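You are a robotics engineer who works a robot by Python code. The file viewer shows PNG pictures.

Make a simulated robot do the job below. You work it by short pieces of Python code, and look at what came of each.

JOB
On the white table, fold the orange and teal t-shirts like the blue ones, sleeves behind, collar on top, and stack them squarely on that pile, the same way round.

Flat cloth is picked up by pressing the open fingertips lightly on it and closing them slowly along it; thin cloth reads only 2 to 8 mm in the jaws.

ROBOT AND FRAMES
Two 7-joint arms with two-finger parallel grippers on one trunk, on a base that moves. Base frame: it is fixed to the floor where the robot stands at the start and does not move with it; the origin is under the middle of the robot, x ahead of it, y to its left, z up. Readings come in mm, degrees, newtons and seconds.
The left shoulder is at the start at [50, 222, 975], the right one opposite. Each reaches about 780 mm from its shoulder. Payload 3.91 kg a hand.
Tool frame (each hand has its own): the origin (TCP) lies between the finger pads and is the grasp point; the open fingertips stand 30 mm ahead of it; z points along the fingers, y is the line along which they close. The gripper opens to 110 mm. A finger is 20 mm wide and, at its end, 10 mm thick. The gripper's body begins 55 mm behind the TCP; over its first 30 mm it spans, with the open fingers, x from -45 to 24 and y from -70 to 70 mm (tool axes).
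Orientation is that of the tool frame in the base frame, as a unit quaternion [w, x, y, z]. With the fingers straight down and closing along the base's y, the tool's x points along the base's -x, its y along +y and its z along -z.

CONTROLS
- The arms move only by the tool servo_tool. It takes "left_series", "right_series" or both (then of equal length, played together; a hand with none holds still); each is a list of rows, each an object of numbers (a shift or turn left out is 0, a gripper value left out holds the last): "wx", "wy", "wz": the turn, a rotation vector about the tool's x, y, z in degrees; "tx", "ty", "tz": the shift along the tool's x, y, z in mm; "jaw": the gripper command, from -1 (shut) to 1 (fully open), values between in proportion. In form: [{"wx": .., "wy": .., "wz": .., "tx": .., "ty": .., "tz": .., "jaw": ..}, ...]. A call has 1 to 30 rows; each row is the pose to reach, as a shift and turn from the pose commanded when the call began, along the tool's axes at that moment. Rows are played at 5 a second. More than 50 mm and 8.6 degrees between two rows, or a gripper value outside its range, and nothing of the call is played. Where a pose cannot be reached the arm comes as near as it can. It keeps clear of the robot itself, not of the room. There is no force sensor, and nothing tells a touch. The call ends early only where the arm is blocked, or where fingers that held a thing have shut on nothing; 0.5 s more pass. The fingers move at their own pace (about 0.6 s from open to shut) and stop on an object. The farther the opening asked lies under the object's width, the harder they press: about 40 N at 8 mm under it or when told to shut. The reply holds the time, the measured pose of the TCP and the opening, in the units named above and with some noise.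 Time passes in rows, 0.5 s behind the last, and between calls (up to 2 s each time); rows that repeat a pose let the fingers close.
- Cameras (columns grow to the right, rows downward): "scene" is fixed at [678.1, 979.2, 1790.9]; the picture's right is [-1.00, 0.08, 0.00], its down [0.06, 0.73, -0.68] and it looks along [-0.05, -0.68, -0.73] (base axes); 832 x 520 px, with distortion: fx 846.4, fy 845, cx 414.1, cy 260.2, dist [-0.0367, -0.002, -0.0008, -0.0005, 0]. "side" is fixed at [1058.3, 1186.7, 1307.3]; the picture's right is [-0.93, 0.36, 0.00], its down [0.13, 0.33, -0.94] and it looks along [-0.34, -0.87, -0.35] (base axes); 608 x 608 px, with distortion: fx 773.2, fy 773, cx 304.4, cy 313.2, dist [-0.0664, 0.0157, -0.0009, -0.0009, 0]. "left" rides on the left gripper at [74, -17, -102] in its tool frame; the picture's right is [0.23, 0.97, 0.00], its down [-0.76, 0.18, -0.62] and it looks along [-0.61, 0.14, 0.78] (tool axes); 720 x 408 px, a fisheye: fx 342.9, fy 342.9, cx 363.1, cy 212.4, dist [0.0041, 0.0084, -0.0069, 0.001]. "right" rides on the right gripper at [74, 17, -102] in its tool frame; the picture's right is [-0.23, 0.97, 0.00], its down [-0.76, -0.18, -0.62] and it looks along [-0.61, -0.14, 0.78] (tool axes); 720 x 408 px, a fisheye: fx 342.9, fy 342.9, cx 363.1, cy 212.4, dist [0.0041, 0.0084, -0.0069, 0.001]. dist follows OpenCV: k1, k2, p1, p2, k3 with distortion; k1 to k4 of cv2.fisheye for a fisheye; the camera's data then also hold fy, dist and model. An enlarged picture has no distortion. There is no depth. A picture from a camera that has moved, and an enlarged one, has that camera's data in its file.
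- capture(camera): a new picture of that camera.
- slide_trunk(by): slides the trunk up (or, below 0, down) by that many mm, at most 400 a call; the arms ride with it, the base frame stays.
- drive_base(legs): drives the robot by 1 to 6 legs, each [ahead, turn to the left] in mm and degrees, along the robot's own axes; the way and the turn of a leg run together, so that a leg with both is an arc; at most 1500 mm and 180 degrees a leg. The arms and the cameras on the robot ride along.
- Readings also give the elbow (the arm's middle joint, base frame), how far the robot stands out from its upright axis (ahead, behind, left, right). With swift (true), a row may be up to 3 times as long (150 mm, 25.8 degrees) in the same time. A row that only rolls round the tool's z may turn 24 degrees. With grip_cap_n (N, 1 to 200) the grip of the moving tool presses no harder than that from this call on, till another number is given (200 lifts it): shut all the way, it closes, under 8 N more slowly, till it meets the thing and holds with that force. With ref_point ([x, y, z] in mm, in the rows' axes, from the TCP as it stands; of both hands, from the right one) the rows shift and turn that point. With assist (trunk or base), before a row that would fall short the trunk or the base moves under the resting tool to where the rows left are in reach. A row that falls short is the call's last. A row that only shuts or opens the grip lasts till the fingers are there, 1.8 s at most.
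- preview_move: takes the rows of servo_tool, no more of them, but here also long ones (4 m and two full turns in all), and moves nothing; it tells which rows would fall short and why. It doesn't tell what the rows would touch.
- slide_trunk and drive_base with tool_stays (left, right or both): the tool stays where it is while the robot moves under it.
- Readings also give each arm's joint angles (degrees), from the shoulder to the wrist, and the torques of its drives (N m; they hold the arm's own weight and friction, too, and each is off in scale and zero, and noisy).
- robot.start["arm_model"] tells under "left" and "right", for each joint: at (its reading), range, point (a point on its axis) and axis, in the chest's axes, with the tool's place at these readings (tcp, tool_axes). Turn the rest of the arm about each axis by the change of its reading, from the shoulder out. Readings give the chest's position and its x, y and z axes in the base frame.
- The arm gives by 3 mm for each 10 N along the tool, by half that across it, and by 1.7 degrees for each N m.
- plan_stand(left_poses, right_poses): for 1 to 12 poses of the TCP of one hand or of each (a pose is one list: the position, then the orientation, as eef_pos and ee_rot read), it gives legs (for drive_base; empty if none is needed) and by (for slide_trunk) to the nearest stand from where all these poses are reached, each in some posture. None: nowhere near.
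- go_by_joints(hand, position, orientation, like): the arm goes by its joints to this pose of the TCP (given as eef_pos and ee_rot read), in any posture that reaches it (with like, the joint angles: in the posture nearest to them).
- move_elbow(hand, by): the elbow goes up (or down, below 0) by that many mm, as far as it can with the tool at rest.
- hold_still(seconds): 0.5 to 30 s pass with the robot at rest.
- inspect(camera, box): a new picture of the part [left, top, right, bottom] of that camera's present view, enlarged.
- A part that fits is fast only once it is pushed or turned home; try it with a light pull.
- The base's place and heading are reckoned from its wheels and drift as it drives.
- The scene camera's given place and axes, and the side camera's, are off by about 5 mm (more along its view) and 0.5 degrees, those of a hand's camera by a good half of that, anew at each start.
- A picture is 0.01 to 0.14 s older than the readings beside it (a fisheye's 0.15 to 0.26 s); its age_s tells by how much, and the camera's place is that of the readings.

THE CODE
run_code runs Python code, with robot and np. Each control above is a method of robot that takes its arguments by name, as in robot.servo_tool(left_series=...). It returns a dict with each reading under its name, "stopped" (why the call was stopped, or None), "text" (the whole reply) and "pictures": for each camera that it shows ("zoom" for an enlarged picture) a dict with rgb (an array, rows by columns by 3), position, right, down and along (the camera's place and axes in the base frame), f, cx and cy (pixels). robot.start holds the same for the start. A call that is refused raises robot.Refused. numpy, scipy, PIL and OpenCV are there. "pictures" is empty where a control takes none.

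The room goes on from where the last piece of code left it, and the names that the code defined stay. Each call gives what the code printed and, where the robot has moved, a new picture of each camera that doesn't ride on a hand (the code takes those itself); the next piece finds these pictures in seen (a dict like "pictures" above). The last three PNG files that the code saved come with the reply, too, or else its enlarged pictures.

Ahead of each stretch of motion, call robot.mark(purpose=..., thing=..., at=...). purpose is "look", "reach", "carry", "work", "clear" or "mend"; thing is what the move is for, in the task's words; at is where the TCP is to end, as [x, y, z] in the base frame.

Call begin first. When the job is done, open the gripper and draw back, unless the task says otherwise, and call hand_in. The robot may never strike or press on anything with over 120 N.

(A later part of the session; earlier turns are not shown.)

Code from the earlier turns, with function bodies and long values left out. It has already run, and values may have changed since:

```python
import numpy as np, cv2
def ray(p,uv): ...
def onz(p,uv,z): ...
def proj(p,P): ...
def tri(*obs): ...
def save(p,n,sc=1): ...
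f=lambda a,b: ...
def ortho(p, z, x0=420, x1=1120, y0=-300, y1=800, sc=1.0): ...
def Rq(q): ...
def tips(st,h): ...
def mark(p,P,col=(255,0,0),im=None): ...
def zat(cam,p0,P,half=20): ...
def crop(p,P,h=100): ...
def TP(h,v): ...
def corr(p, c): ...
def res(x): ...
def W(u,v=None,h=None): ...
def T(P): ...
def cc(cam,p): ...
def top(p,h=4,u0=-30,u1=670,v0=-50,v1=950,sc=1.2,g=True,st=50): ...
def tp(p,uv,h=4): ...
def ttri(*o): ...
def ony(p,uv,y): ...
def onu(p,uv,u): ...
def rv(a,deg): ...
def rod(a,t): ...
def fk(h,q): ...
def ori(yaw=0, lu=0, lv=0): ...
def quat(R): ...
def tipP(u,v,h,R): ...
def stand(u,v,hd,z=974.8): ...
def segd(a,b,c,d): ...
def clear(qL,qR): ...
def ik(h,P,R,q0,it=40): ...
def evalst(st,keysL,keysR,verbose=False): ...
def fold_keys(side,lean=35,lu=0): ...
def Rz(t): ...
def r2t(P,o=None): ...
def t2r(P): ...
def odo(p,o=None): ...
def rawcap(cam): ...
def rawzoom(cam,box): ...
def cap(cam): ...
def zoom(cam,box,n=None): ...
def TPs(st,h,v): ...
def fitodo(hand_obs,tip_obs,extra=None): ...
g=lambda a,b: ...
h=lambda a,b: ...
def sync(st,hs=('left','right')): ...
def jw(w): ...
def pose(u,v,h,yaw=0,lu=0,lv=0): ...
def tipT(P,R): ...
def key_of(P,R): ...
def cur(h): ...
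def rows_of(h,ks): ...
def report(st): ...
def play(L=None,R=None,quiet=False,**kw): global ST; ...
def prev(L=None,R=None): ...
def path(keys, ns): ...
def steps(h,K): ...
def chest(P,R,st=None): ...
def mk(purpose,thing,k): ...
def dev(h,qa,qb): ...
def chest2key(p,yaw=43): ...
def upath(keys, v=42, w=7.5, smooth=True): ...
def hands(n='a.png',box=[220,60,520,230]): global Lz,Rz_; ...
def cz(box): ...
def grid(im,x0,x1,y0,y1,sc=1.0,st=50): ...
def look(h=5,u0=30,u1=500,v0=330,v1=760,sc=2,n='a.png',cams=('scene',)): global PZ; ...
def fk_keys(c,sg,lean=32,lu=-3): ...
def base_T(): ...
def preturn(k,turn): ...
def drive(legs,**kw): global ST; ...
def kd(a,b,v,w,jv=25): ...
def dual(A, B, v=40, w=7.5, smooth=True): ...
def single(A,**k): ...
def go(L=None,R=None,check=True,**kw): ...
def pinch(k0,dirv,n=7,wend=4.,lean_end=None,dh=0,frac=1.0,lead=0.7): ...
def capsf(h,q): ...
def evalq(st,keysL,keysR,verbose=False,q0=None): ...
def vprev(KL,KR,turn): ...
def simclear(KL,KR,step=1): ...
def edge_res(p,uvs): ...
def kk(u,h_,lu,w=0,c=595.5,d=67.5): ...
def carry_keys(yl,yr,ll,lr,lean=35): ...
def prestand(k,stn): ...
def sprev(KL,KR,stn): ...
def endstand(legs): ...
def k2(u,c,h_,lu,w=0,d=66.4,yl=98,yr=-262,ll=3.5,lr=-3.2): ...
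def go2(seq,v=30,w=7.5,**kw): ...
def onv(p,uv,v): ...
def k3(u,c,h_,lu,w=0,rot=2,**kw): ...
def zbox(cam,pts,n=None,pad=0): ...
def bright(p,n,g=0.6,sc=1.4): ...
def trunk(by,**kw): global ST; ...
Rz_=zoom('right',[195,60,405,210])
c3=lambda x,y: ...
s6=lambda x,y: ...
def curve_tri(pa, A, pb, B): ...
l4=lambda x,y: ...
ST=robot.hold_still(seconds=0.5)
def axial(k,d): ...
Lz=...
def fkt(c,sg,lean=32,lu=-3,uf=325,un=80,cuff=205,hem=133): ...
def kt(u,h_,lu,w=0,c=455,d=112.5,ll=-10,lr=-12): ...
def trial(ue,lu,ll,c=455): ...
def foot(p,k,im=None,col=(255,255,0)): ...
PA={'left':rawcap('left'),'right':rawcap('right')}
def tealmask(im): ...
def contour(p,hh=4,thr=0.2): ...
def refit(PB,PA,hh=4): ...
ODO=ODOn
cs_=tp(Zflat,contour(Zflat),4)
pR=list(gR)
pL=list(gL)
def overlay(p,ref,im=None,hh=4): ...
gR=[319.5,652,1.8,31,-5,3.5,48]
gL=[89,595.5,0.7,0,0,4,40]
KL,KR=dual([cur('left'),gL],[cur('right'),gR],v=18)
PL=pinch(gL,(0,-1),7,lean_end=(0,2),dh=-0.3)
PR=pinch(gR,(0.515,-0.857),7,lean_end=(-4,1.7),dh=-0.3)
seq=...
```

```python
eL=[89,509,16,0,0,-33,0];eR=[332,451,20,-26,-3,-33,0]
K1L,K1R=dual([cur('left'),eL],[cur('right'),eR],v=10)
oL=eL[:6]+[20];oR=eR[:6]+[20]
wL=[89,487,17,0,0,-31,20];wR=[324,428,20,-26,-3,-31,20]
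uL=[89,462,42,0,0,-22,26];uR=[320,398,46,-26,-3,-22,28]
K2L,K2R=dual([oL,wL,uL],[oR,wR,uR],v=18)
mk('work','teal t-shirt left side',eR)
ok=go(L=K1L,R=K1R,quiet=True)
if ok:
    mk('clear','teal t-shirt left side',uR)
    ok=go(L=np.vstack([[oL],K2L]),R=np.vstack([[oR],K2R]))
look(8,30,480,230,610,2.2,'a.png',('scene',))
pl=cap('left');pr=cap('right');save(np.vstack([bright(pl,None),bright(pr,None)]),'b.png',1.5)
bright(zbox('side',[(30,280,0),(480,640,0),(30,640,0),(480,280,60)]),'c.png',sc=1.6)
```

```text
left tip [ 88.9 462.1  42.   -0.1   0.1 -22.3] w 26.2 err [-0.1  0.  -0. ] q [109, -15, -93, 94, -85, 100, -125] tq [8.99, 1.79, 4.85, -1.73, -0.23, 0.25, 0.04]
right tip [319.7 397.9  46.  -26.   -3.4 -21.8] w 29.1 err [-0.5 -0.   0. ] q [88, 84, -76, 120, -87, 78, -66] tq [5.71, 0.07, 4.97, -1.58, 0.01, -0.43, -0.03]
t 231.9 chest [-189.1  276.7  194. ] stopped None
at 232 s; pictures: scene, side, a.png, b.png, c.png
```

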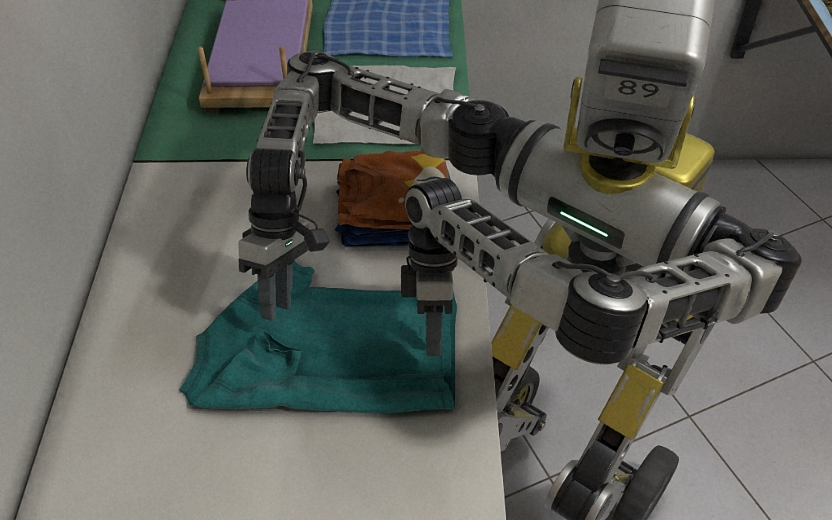

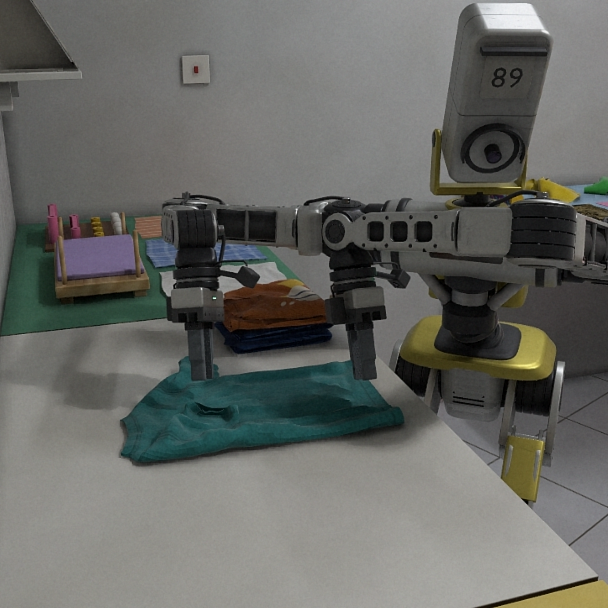

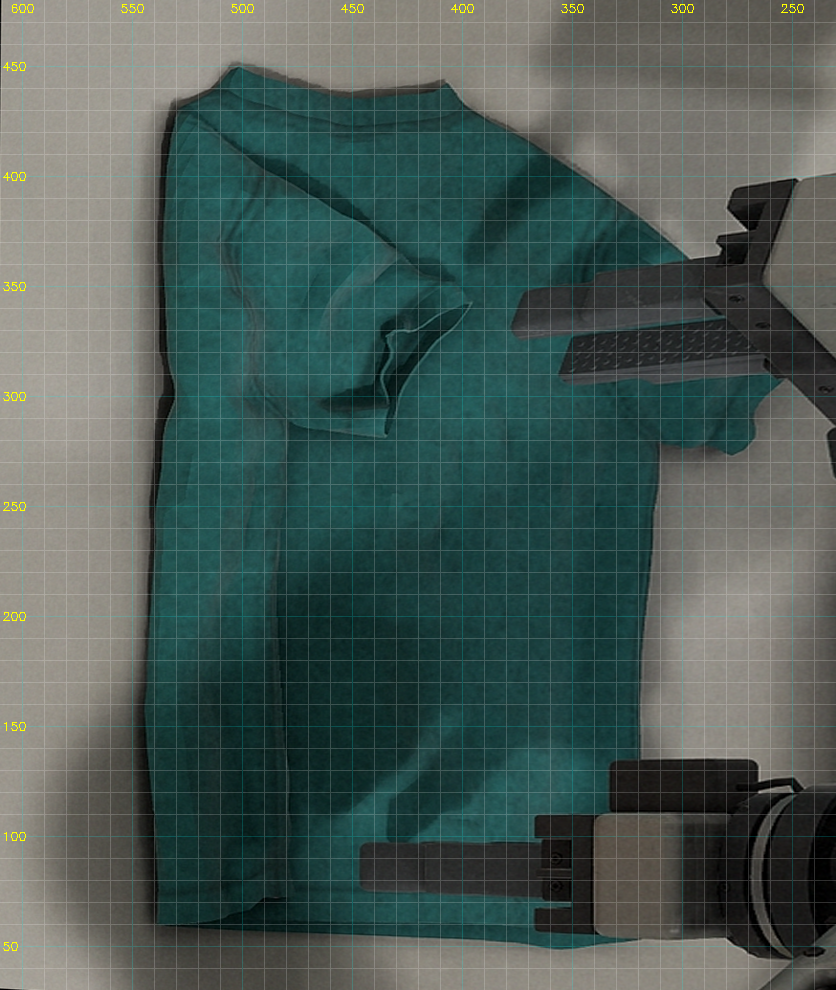

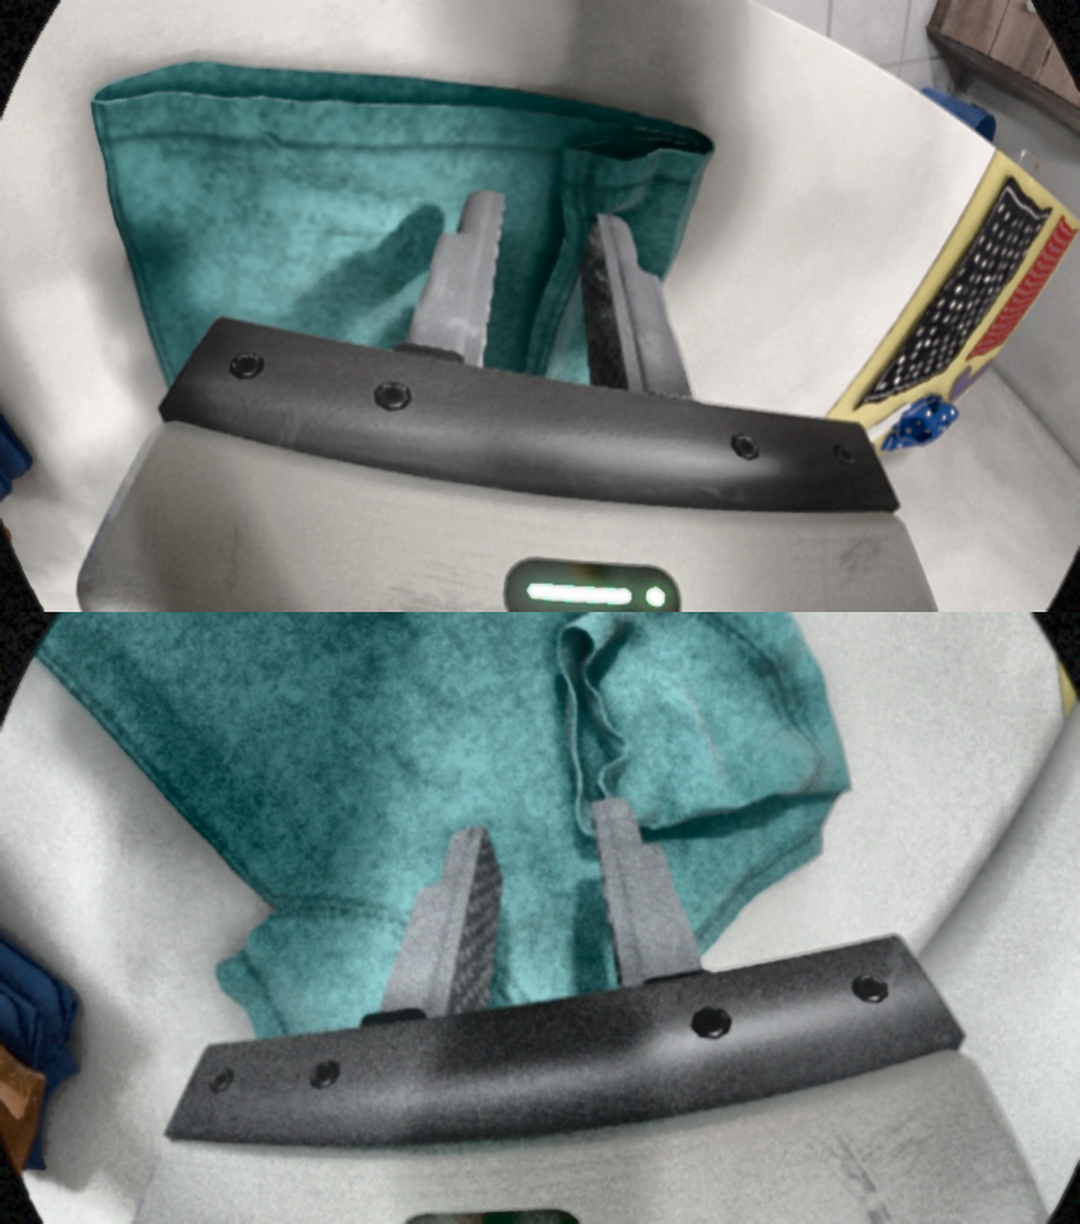

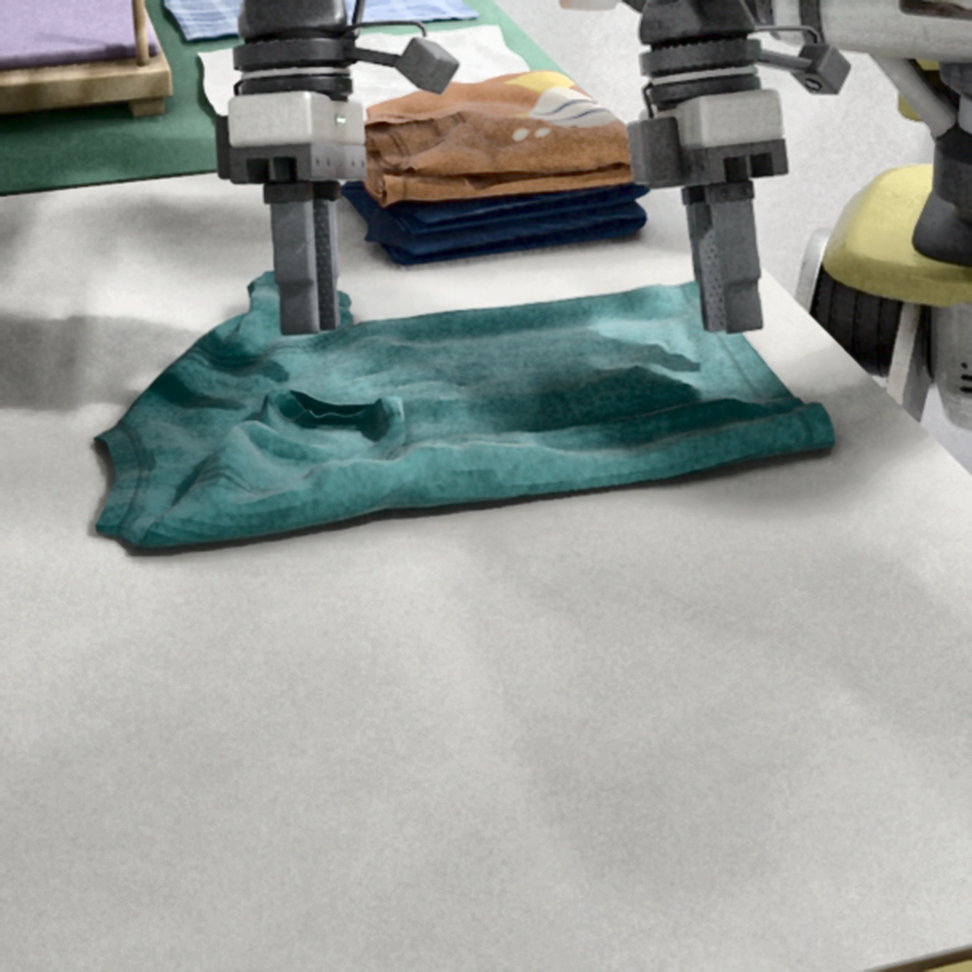

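```python
pA=odo(PA['right'])
print('cuff',tp(pA,[(133,107),(128,184),(135,145)],8).round(0),'armpit',tp(pA,(186,100),6))
print('hem corner',tp(pl,f(92,100),6),tp(pl,[f(120,225),f(165,385)],6),'left apex',tp(pl,[f(713,152),f(685,260)],10),tp(pr,[g(848,785),g(822,680)],8))
farR=[(312,252,1,-25,-3,-4),(321,271,1,-25,-3,-2),(322,305,55,-15,-3,4),(323,362,82,0,-3,15),(323,420,60,14,-3,26),(323,455,26,22,-3,32)]
nearR=[(78,312,0,0,0,-4),(78,330,0,0,0,-2),(78,342,24,0,0,4),(78,362,36,0,0,15),(78,385,30,0,0,26),(78,403,17,0,0,32)]
print([(hd_,evalq((-189,276.7,hd_),nearR,farR)) for hd_ in (12,16,20,24,28,32,36,40)])
hk=[kk(66,1,0,c=456),kk(75,50,-4,c=456),kk(130,140,-6,c=456),kk(240,175,-4,c=456),kk(350,120,0,c=456),kk(400,35,10,c=456)]
print([(hd_,evalq((-189,276.7,hd_),[a_[:6] for a_,b_ in hk],[b_[:6] for a_,b_ in hk])) for hd_ in (8,12,16,20,24,28,32)])
```

```text
cuff [[276. 280.   8.]
 [336. 244.   8.]
 [304. 268.   8.]] armpit [[281.6 315.5   6. ]]
hem corner [[ 56.3 321.9   6. ]] [[100.1 324.4   6. ]
 [177.2 322.9   6. ]] left apex [[ 66.4 547.5  10. ]
 [122.  557.6  10. ]] [[429.9 537.8   8. ]
 [372.2 548.7   8. ]]
[(12, (67, 96, 62, 27)), (16, (40, 82, 59, 25)), (20, (20, 81, 57, 24)), (24, (30, 73, 52, 6)), (28, (0, 65, 47, 15)), (32, (0, 97, 42, 35)), (36, (0, 96, 36, 46)), (40, (0, 80, 29, 55))]
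[(8, (34, 21, 87, 7)), (12, (39, 4, 90, 22)), (16, (57, -13, 93, 5)), (20, (68, -9, 93, 8)), (24, (86, -1, 93, 5)), (28, (99, -6, 91, 5)), (32, (99, 3, 88, 24))]
at 232 s; pictures: none, as the robot has not moved
```

```python
PB={'left':cap('left'),'right':cap('right')}
mk('reach','teal t-shirt right sleeve and hem corner',preturn(cur('right'),18.4))
drive([[0,-18.4]])
PA={'left':rawcap('left'),'right':rawcap('right')}
save(np.vstack([np.hstack([PB[x]['rgb'],PA[x]['rgb']]) for x in PB]),'a.png')
print(ODO);ODOn=refit(PB,PA,6)
```

```text
[294.6, 85.5, 29.0] None []
left tip [133.7 362.7  41.9 -19.   -7.1 -21. ] w 26.2 err [0. 0. 0.] q [109, -15, -93, 94, -85, 100, -125] tq [8.98, 2.54, 5.0, -1.56, -0.25, 0.15, 0.0]
right tip [331.6 227.8  45.9 -44.8 -10.1 -19.7] w 29.1 err [0. 0. 0.] q [88, 84, -76, 120, -87, 78, -66] tq [6.13, -0.62, 5.45, -1.96, -0.01, -0.28, 0.03]
t 233.4 chest [-189.1  276.8  194. ] stopped None
[ 9.7  4.5 -0. ]
Traceback (most recent call last):
  File "code121", line 6, in <module>
    print(ODO);ODOn=refit(PB,PA,6)
                    ~~~~~^^^^^^^^^
  File "code115", line 29, in refit
    r_=least_squares(fn,o,x_scale=[1,1,0.002],loss='soft_l1',f_scale=0.5);dd=np.abs(r_.x-o)[:2].max();o=r_.x
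  File "code115", line 28, in <lambda>
    fn=lambda o_:np.concatenate([((tp(odo(PA[x],o_),uv_,hh)[:,:2]-A_)*n_).sum(1) for x,uv_,A_,n_ in sel if len(uv_)])
                 ~~~~~~~~~~~~~~^^^^^^^^^^^^^^^^^^^^^^^^^^^^^^^^^^^^^^^^^^^^^^^^^^^^^^^^^^^^^^^^^^^^^^^^^^^^^^^^^^^^^^
ValueError: need at least one array to concatenate
at 233 s; pictures: scene, side, a.png
```

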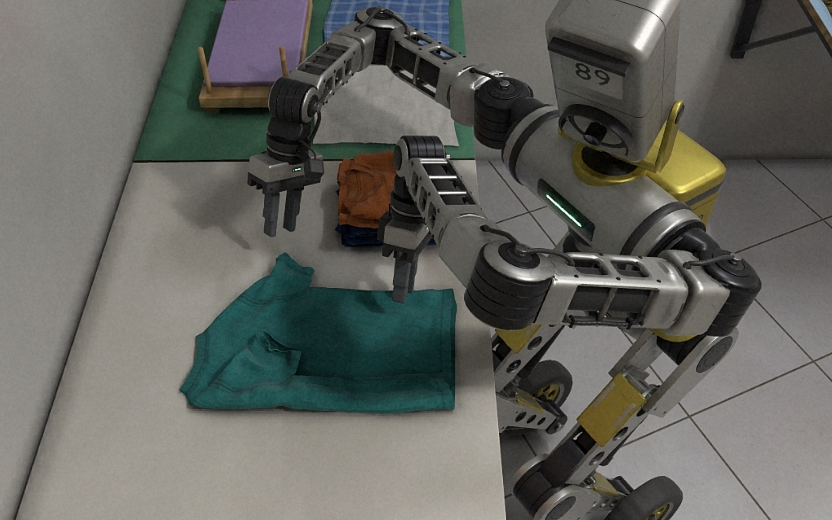

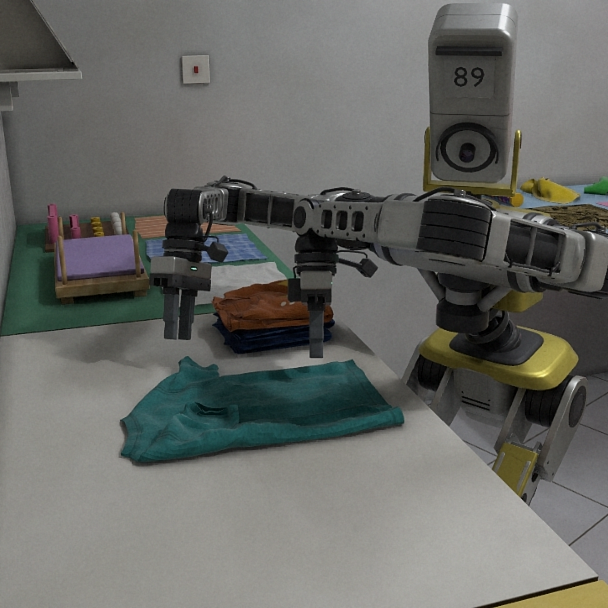

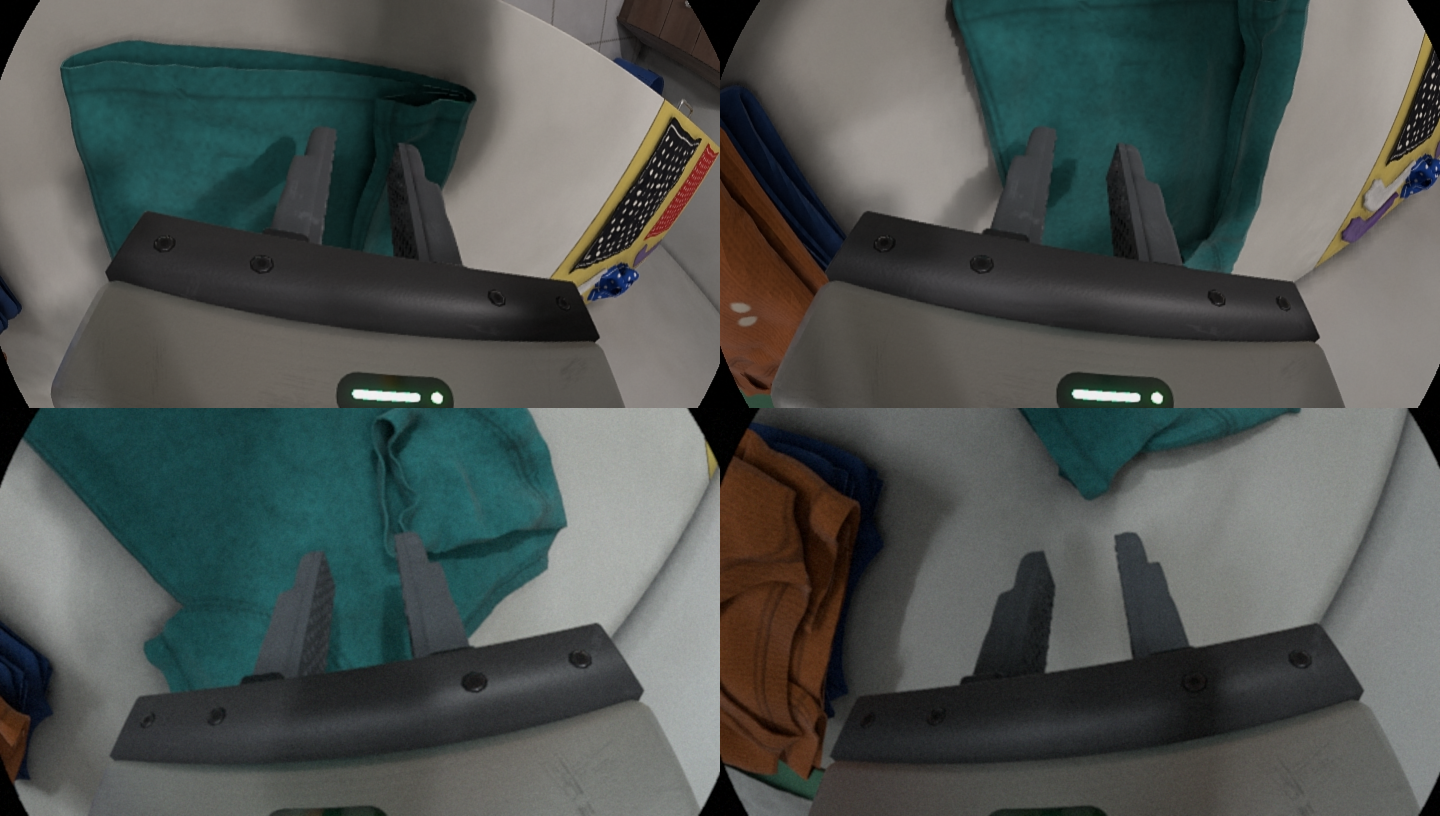

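```python
zd=zbox('scene',[(250,150,0),(400,340,0),(250,340,0),(400,150,30)])
ze=zbox('side',[(250,200,0),(400,340,0),(250,340,0),(400,200,80)])
imd=bright(zd,None);ime=bright(ze,None)
imd=mark(zd,r2t(tips(ST,'right')),im=imd);ime=mark(ze,r2t(tips(ST,'right')),im=ime)
save(imd,'a.png',1.5);save(ime,'b.png',1.8)
look(8,30,480,220,600,2.2,'c.png',('scene',))
```

```text
at 233 s; pictures: a.png, b.png, c.png
```

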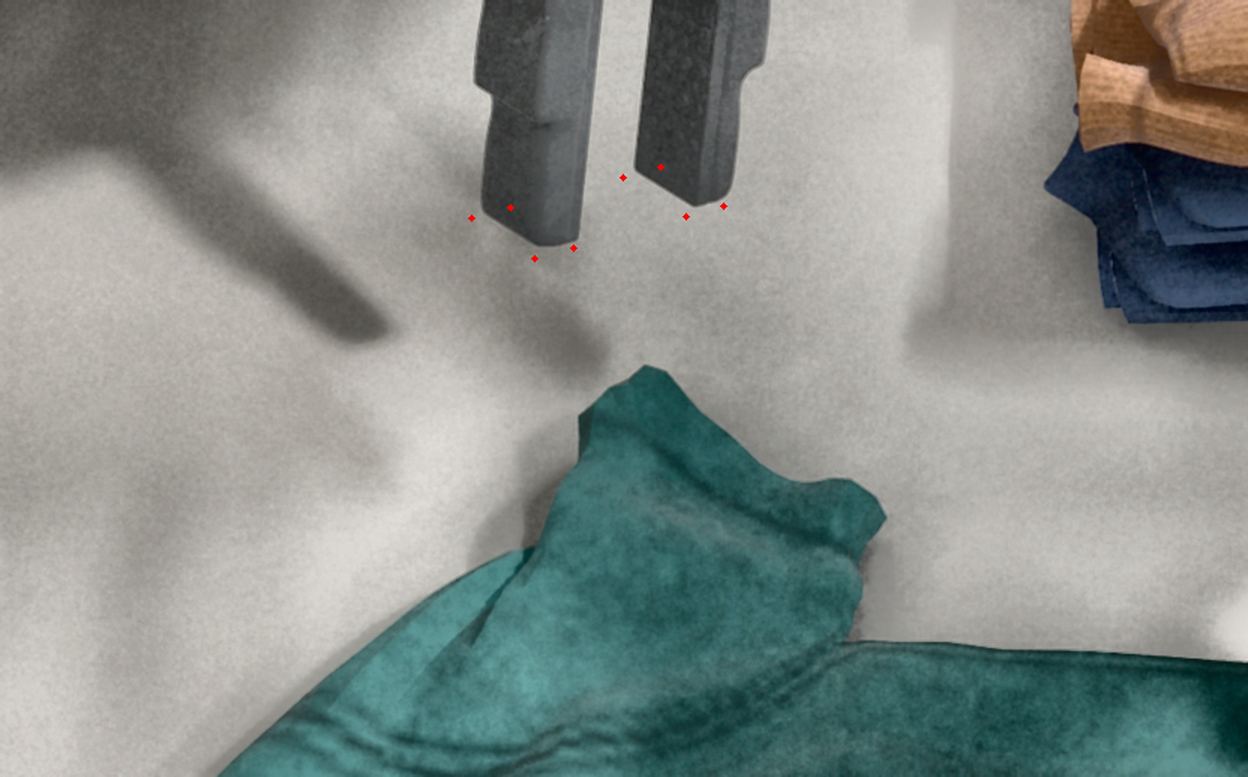

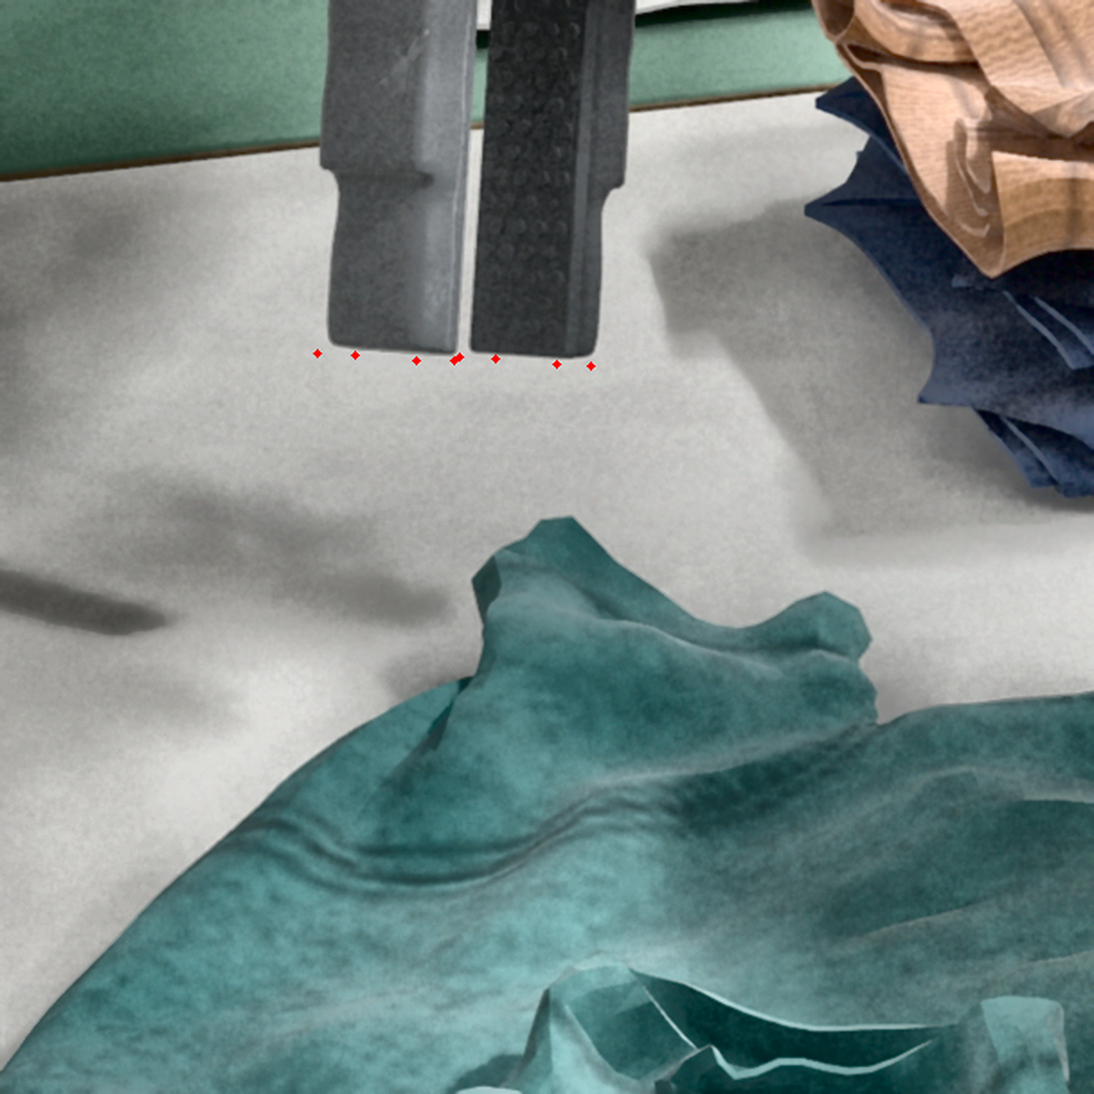

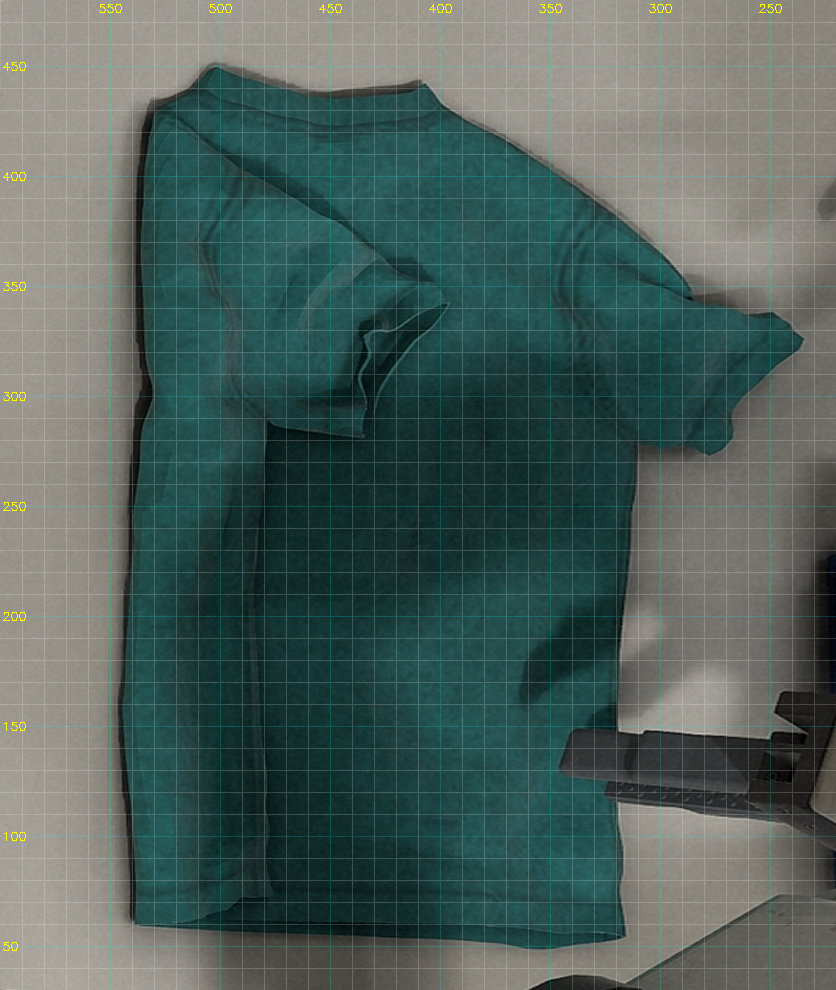

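```python
for nm,pa_,pb_ in (('tip',(648,366),(557,518)),('under',(885,517),(870,638)),('mid',(790,480),(735,627)),('far',(580,415),(473,580))):
    print(nm,ttri((zd,np.array(pa_)/1.5),(ze,np.array(pb_)/1.8)))
gR=[315,266,1.8,-32,-4,-3,46];gL=[75,329,0.7,0,0,-4,40]
pR=list(gR);pR[2]=36;pL=list(gL);pL[2]=28
mk('reach','teal t-shirt right sleeve and hem corner',pR)
ok=go2([(pL,pR)],v=30)
hands('a.png',[200,20,540,250])
save(np.hstack([foot(Lz,gL),foot(Rz_,gR)]),'a.png')
```

```text
tip (array([320.7, 253.4,  26.5]), [0.8, 0.8])
under (array([273.2, 278.1,   8.3]), [0.0, 0.0])
mid (array([293.5, 267.8,   8.5]), [0.3, 0.3])
far (array([335.3, 259.9,  19.6]), [0.0, 0.0])
5 rows; clearance 97 42
left tip [ 75.2 328.7  28.4   0.1  -0.1  -4. ] w 38.4 err [ 0.1 -0.3  0.4] q [102, -8, -88, 105, -79, 91, -100] tq [8.68, 0.27, 5.51, -1.66, 0.11, 0.08, -0.04]
right tip [314.8 265.6  35.9 -31.9  -4.   -2.5] w 46.1 err [-0.2 -0.1 -0.1] q [90, 64, -78, 112, -89, 98, -67] tq [7.93, -0.07, 5.37, -1.64, -0.02, -0.02, -0.03]
t 234.8 chest [-189.   276.7  194. ] stopped None
at 235 s; pictures: scene, side, a.png
```

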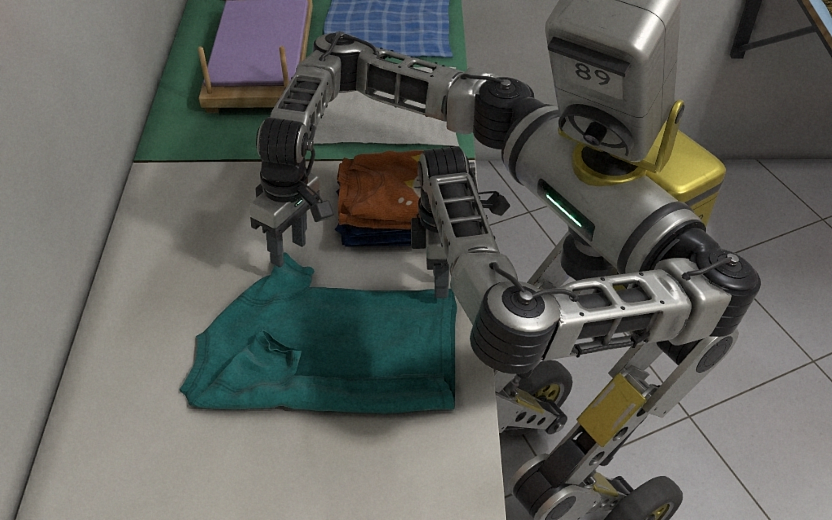

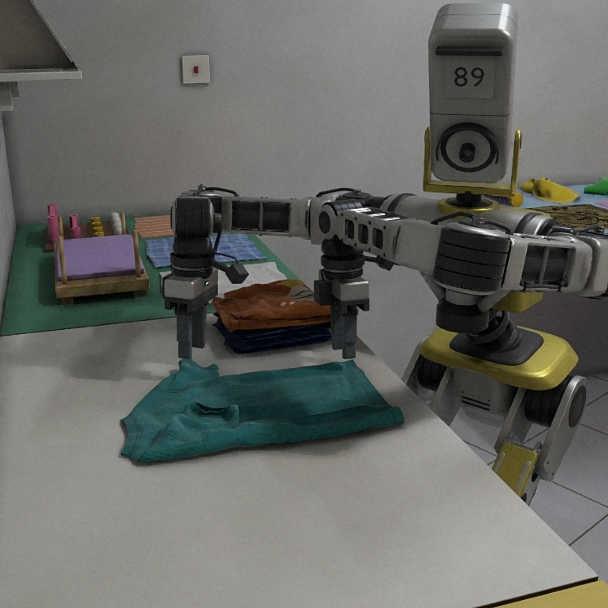

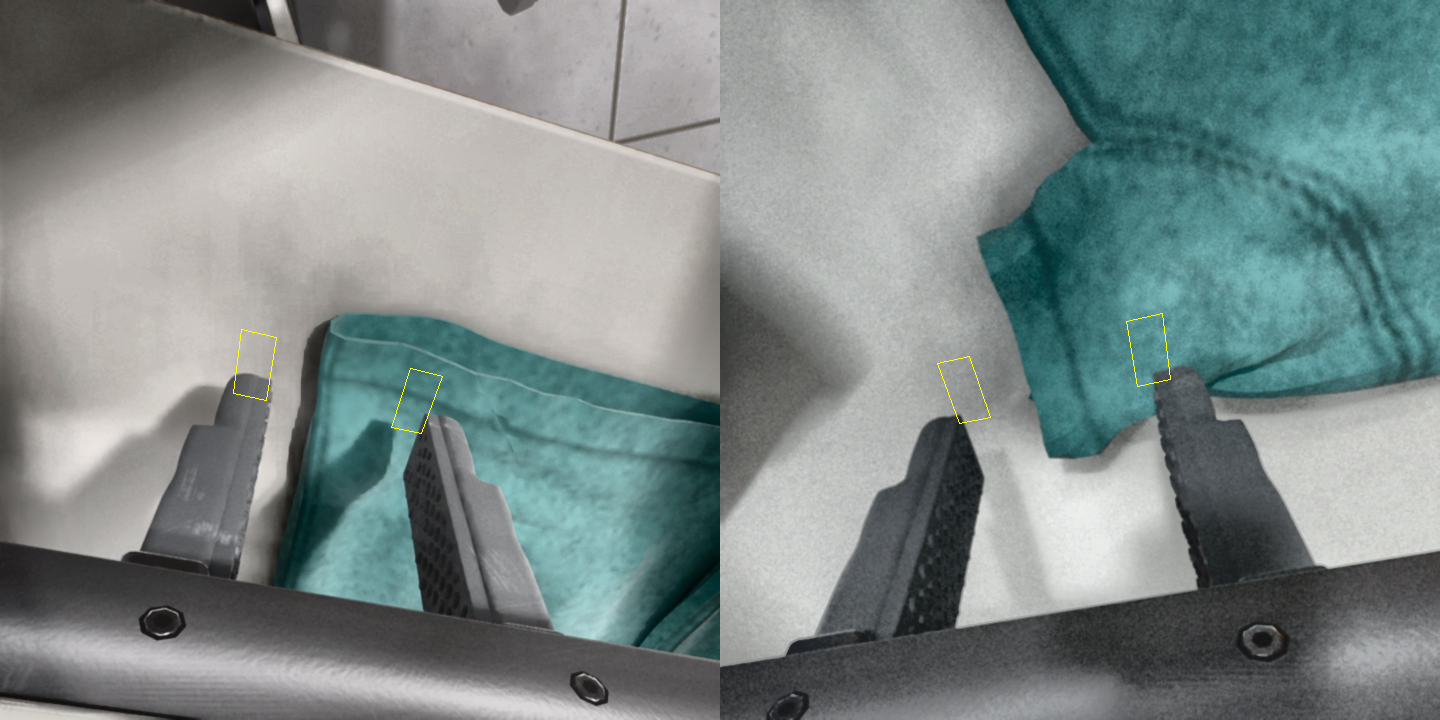

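```python
gR=[311.5,269,1.8,-32,-4,-3,46];gL=[77,331,0.9,0,0,-4,40]
KL,KR=dual([cur('left'),gL],[cur('right'),gR],v=18)
PL=pinch(gL,(0,1),7,lean_end=(0,-2),dh=-0.2);PR=pinch(gR,(0.53,0.848),7,lean_end=(-2.5,-1.5),dh=-0.3)
mk('reach','teal t-shirt right sleeve and hem corner',PR[-1])
ok=go(L=np.vstack([KL,PL]),R=np.vstack([KR,PR]))
hands('a.png',[200,20,540,250])
```

```text
left tip [ 76.7 347.8   3.1   0.1  -0.1  -2. ] w 2.9 err [-0.3 -1.2  2.4] q [99, -3, -91, 108, -82, 88, -102] tq [8.05, 0.78, 3.65, -0.52, -0.02, 0.15, -0.02]
right tip [322.5 286.    5.2 -32.3  -2.8  -1.8] w 4.5 err [-0.3 -1.   3.6] q [86, 59, -80, 108, -92, 95, -67] tq [6.07, -0.75, 3.33, -1.18, 0.07, -0.29, 0.04]
t 237.2 chest [-189.7  276.5  194. ] stopped None
at 237 s; pictures: scene, side, a.png
```

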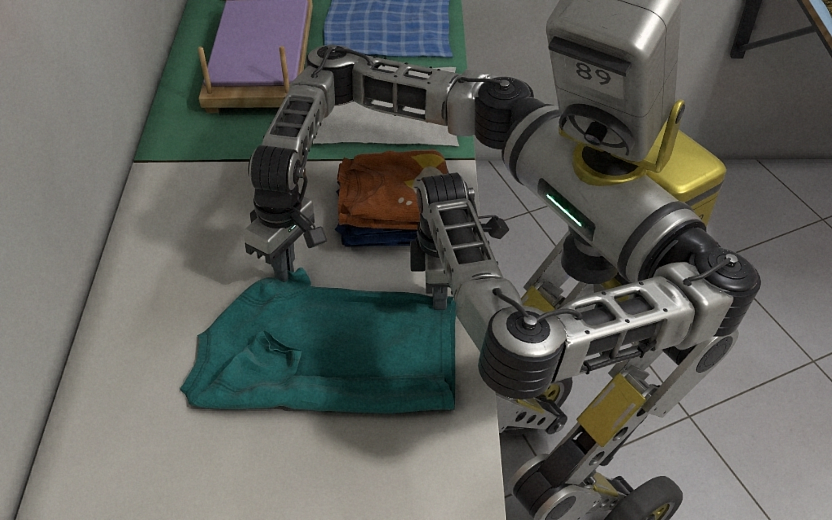

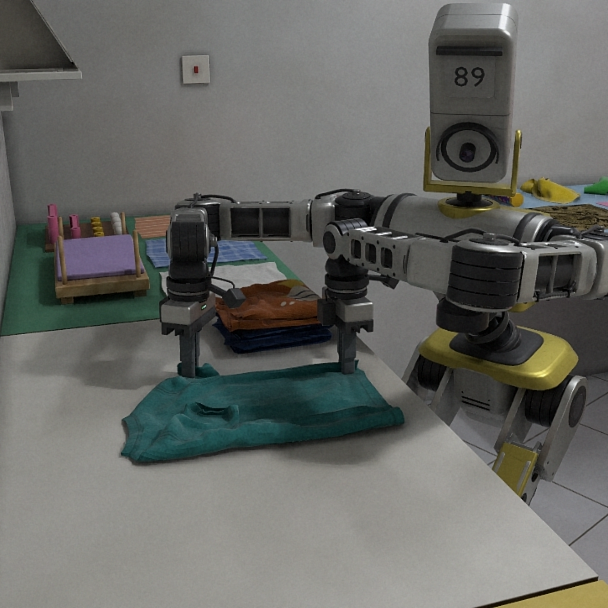

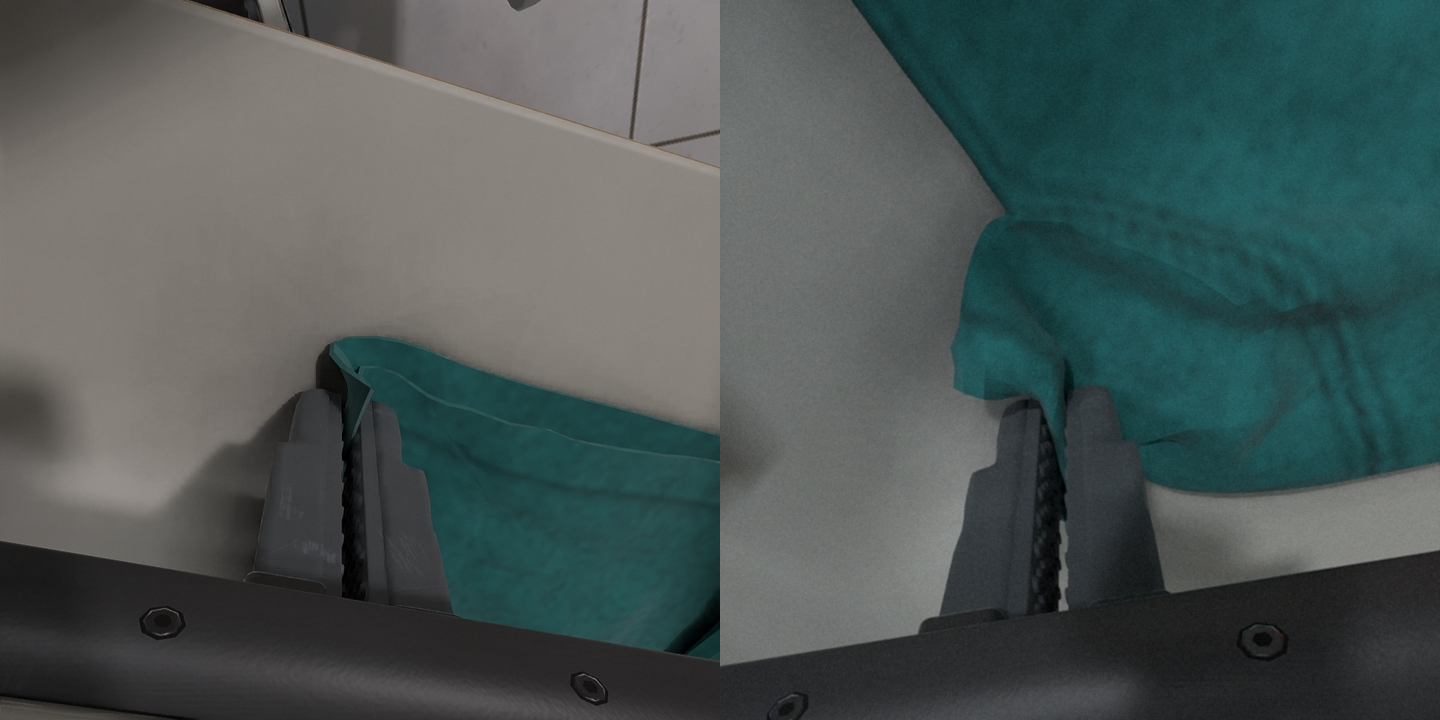

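```python
seq=[([77,351,11,0,0,0,0],[324,293,28,-28,-4,1,0]),
     ([77,357,21,0,0,6,0],[326,316,58,-18,-5,7,0]),
     ([77,370,30,0,0,16,0],[328,364,82,-2,-6,16,0]),
     ([77,388,27,0,0,26,0],[328,416,66,12,-7,25,0]),
     ([77,401,17,0,0,32,0],[328,446,36,20,-7,31,0])]
mk('work','teal t-shirt right side',seq[-1][1])
ok=go2(seq,v=24)
look(8,30,480,280,620,2.2,'a.png',('scene',))
hands('b.png',[140,0,600,300])
bright(zbox('side',[(30,280,0),(480,640,0),(30,640,0),(480,280,60)]),'c.png',sc=1.6)
```

```text
11 rows; clearance 95 60
left tip [ 76.9 400.8  17.7  -0.1  -0.2  32. ] w 2.6 err [-0.1 -0.1  0.7] q [82, 28, -79, 116, -75, 73, -126] tq [10.91, -1.44, 5.39, 0.02, 0.3, -0.41, 0.12]
right tip [328.2 445.7  35.8  19.9  -6.9  31.2] w 4.2 err [ 0.2 -0.3 -0.2] q [104, 0, -116, 47, -77, 110, -127] tq [11.39, 0.61, 2.93, -4.03, -0.22, 0.51, 0.01]
t 239.8 chest [-189.   276.5  193.5] stopped None
at 240 s; pictures: scene, side, a.png, b.png, c.png
```

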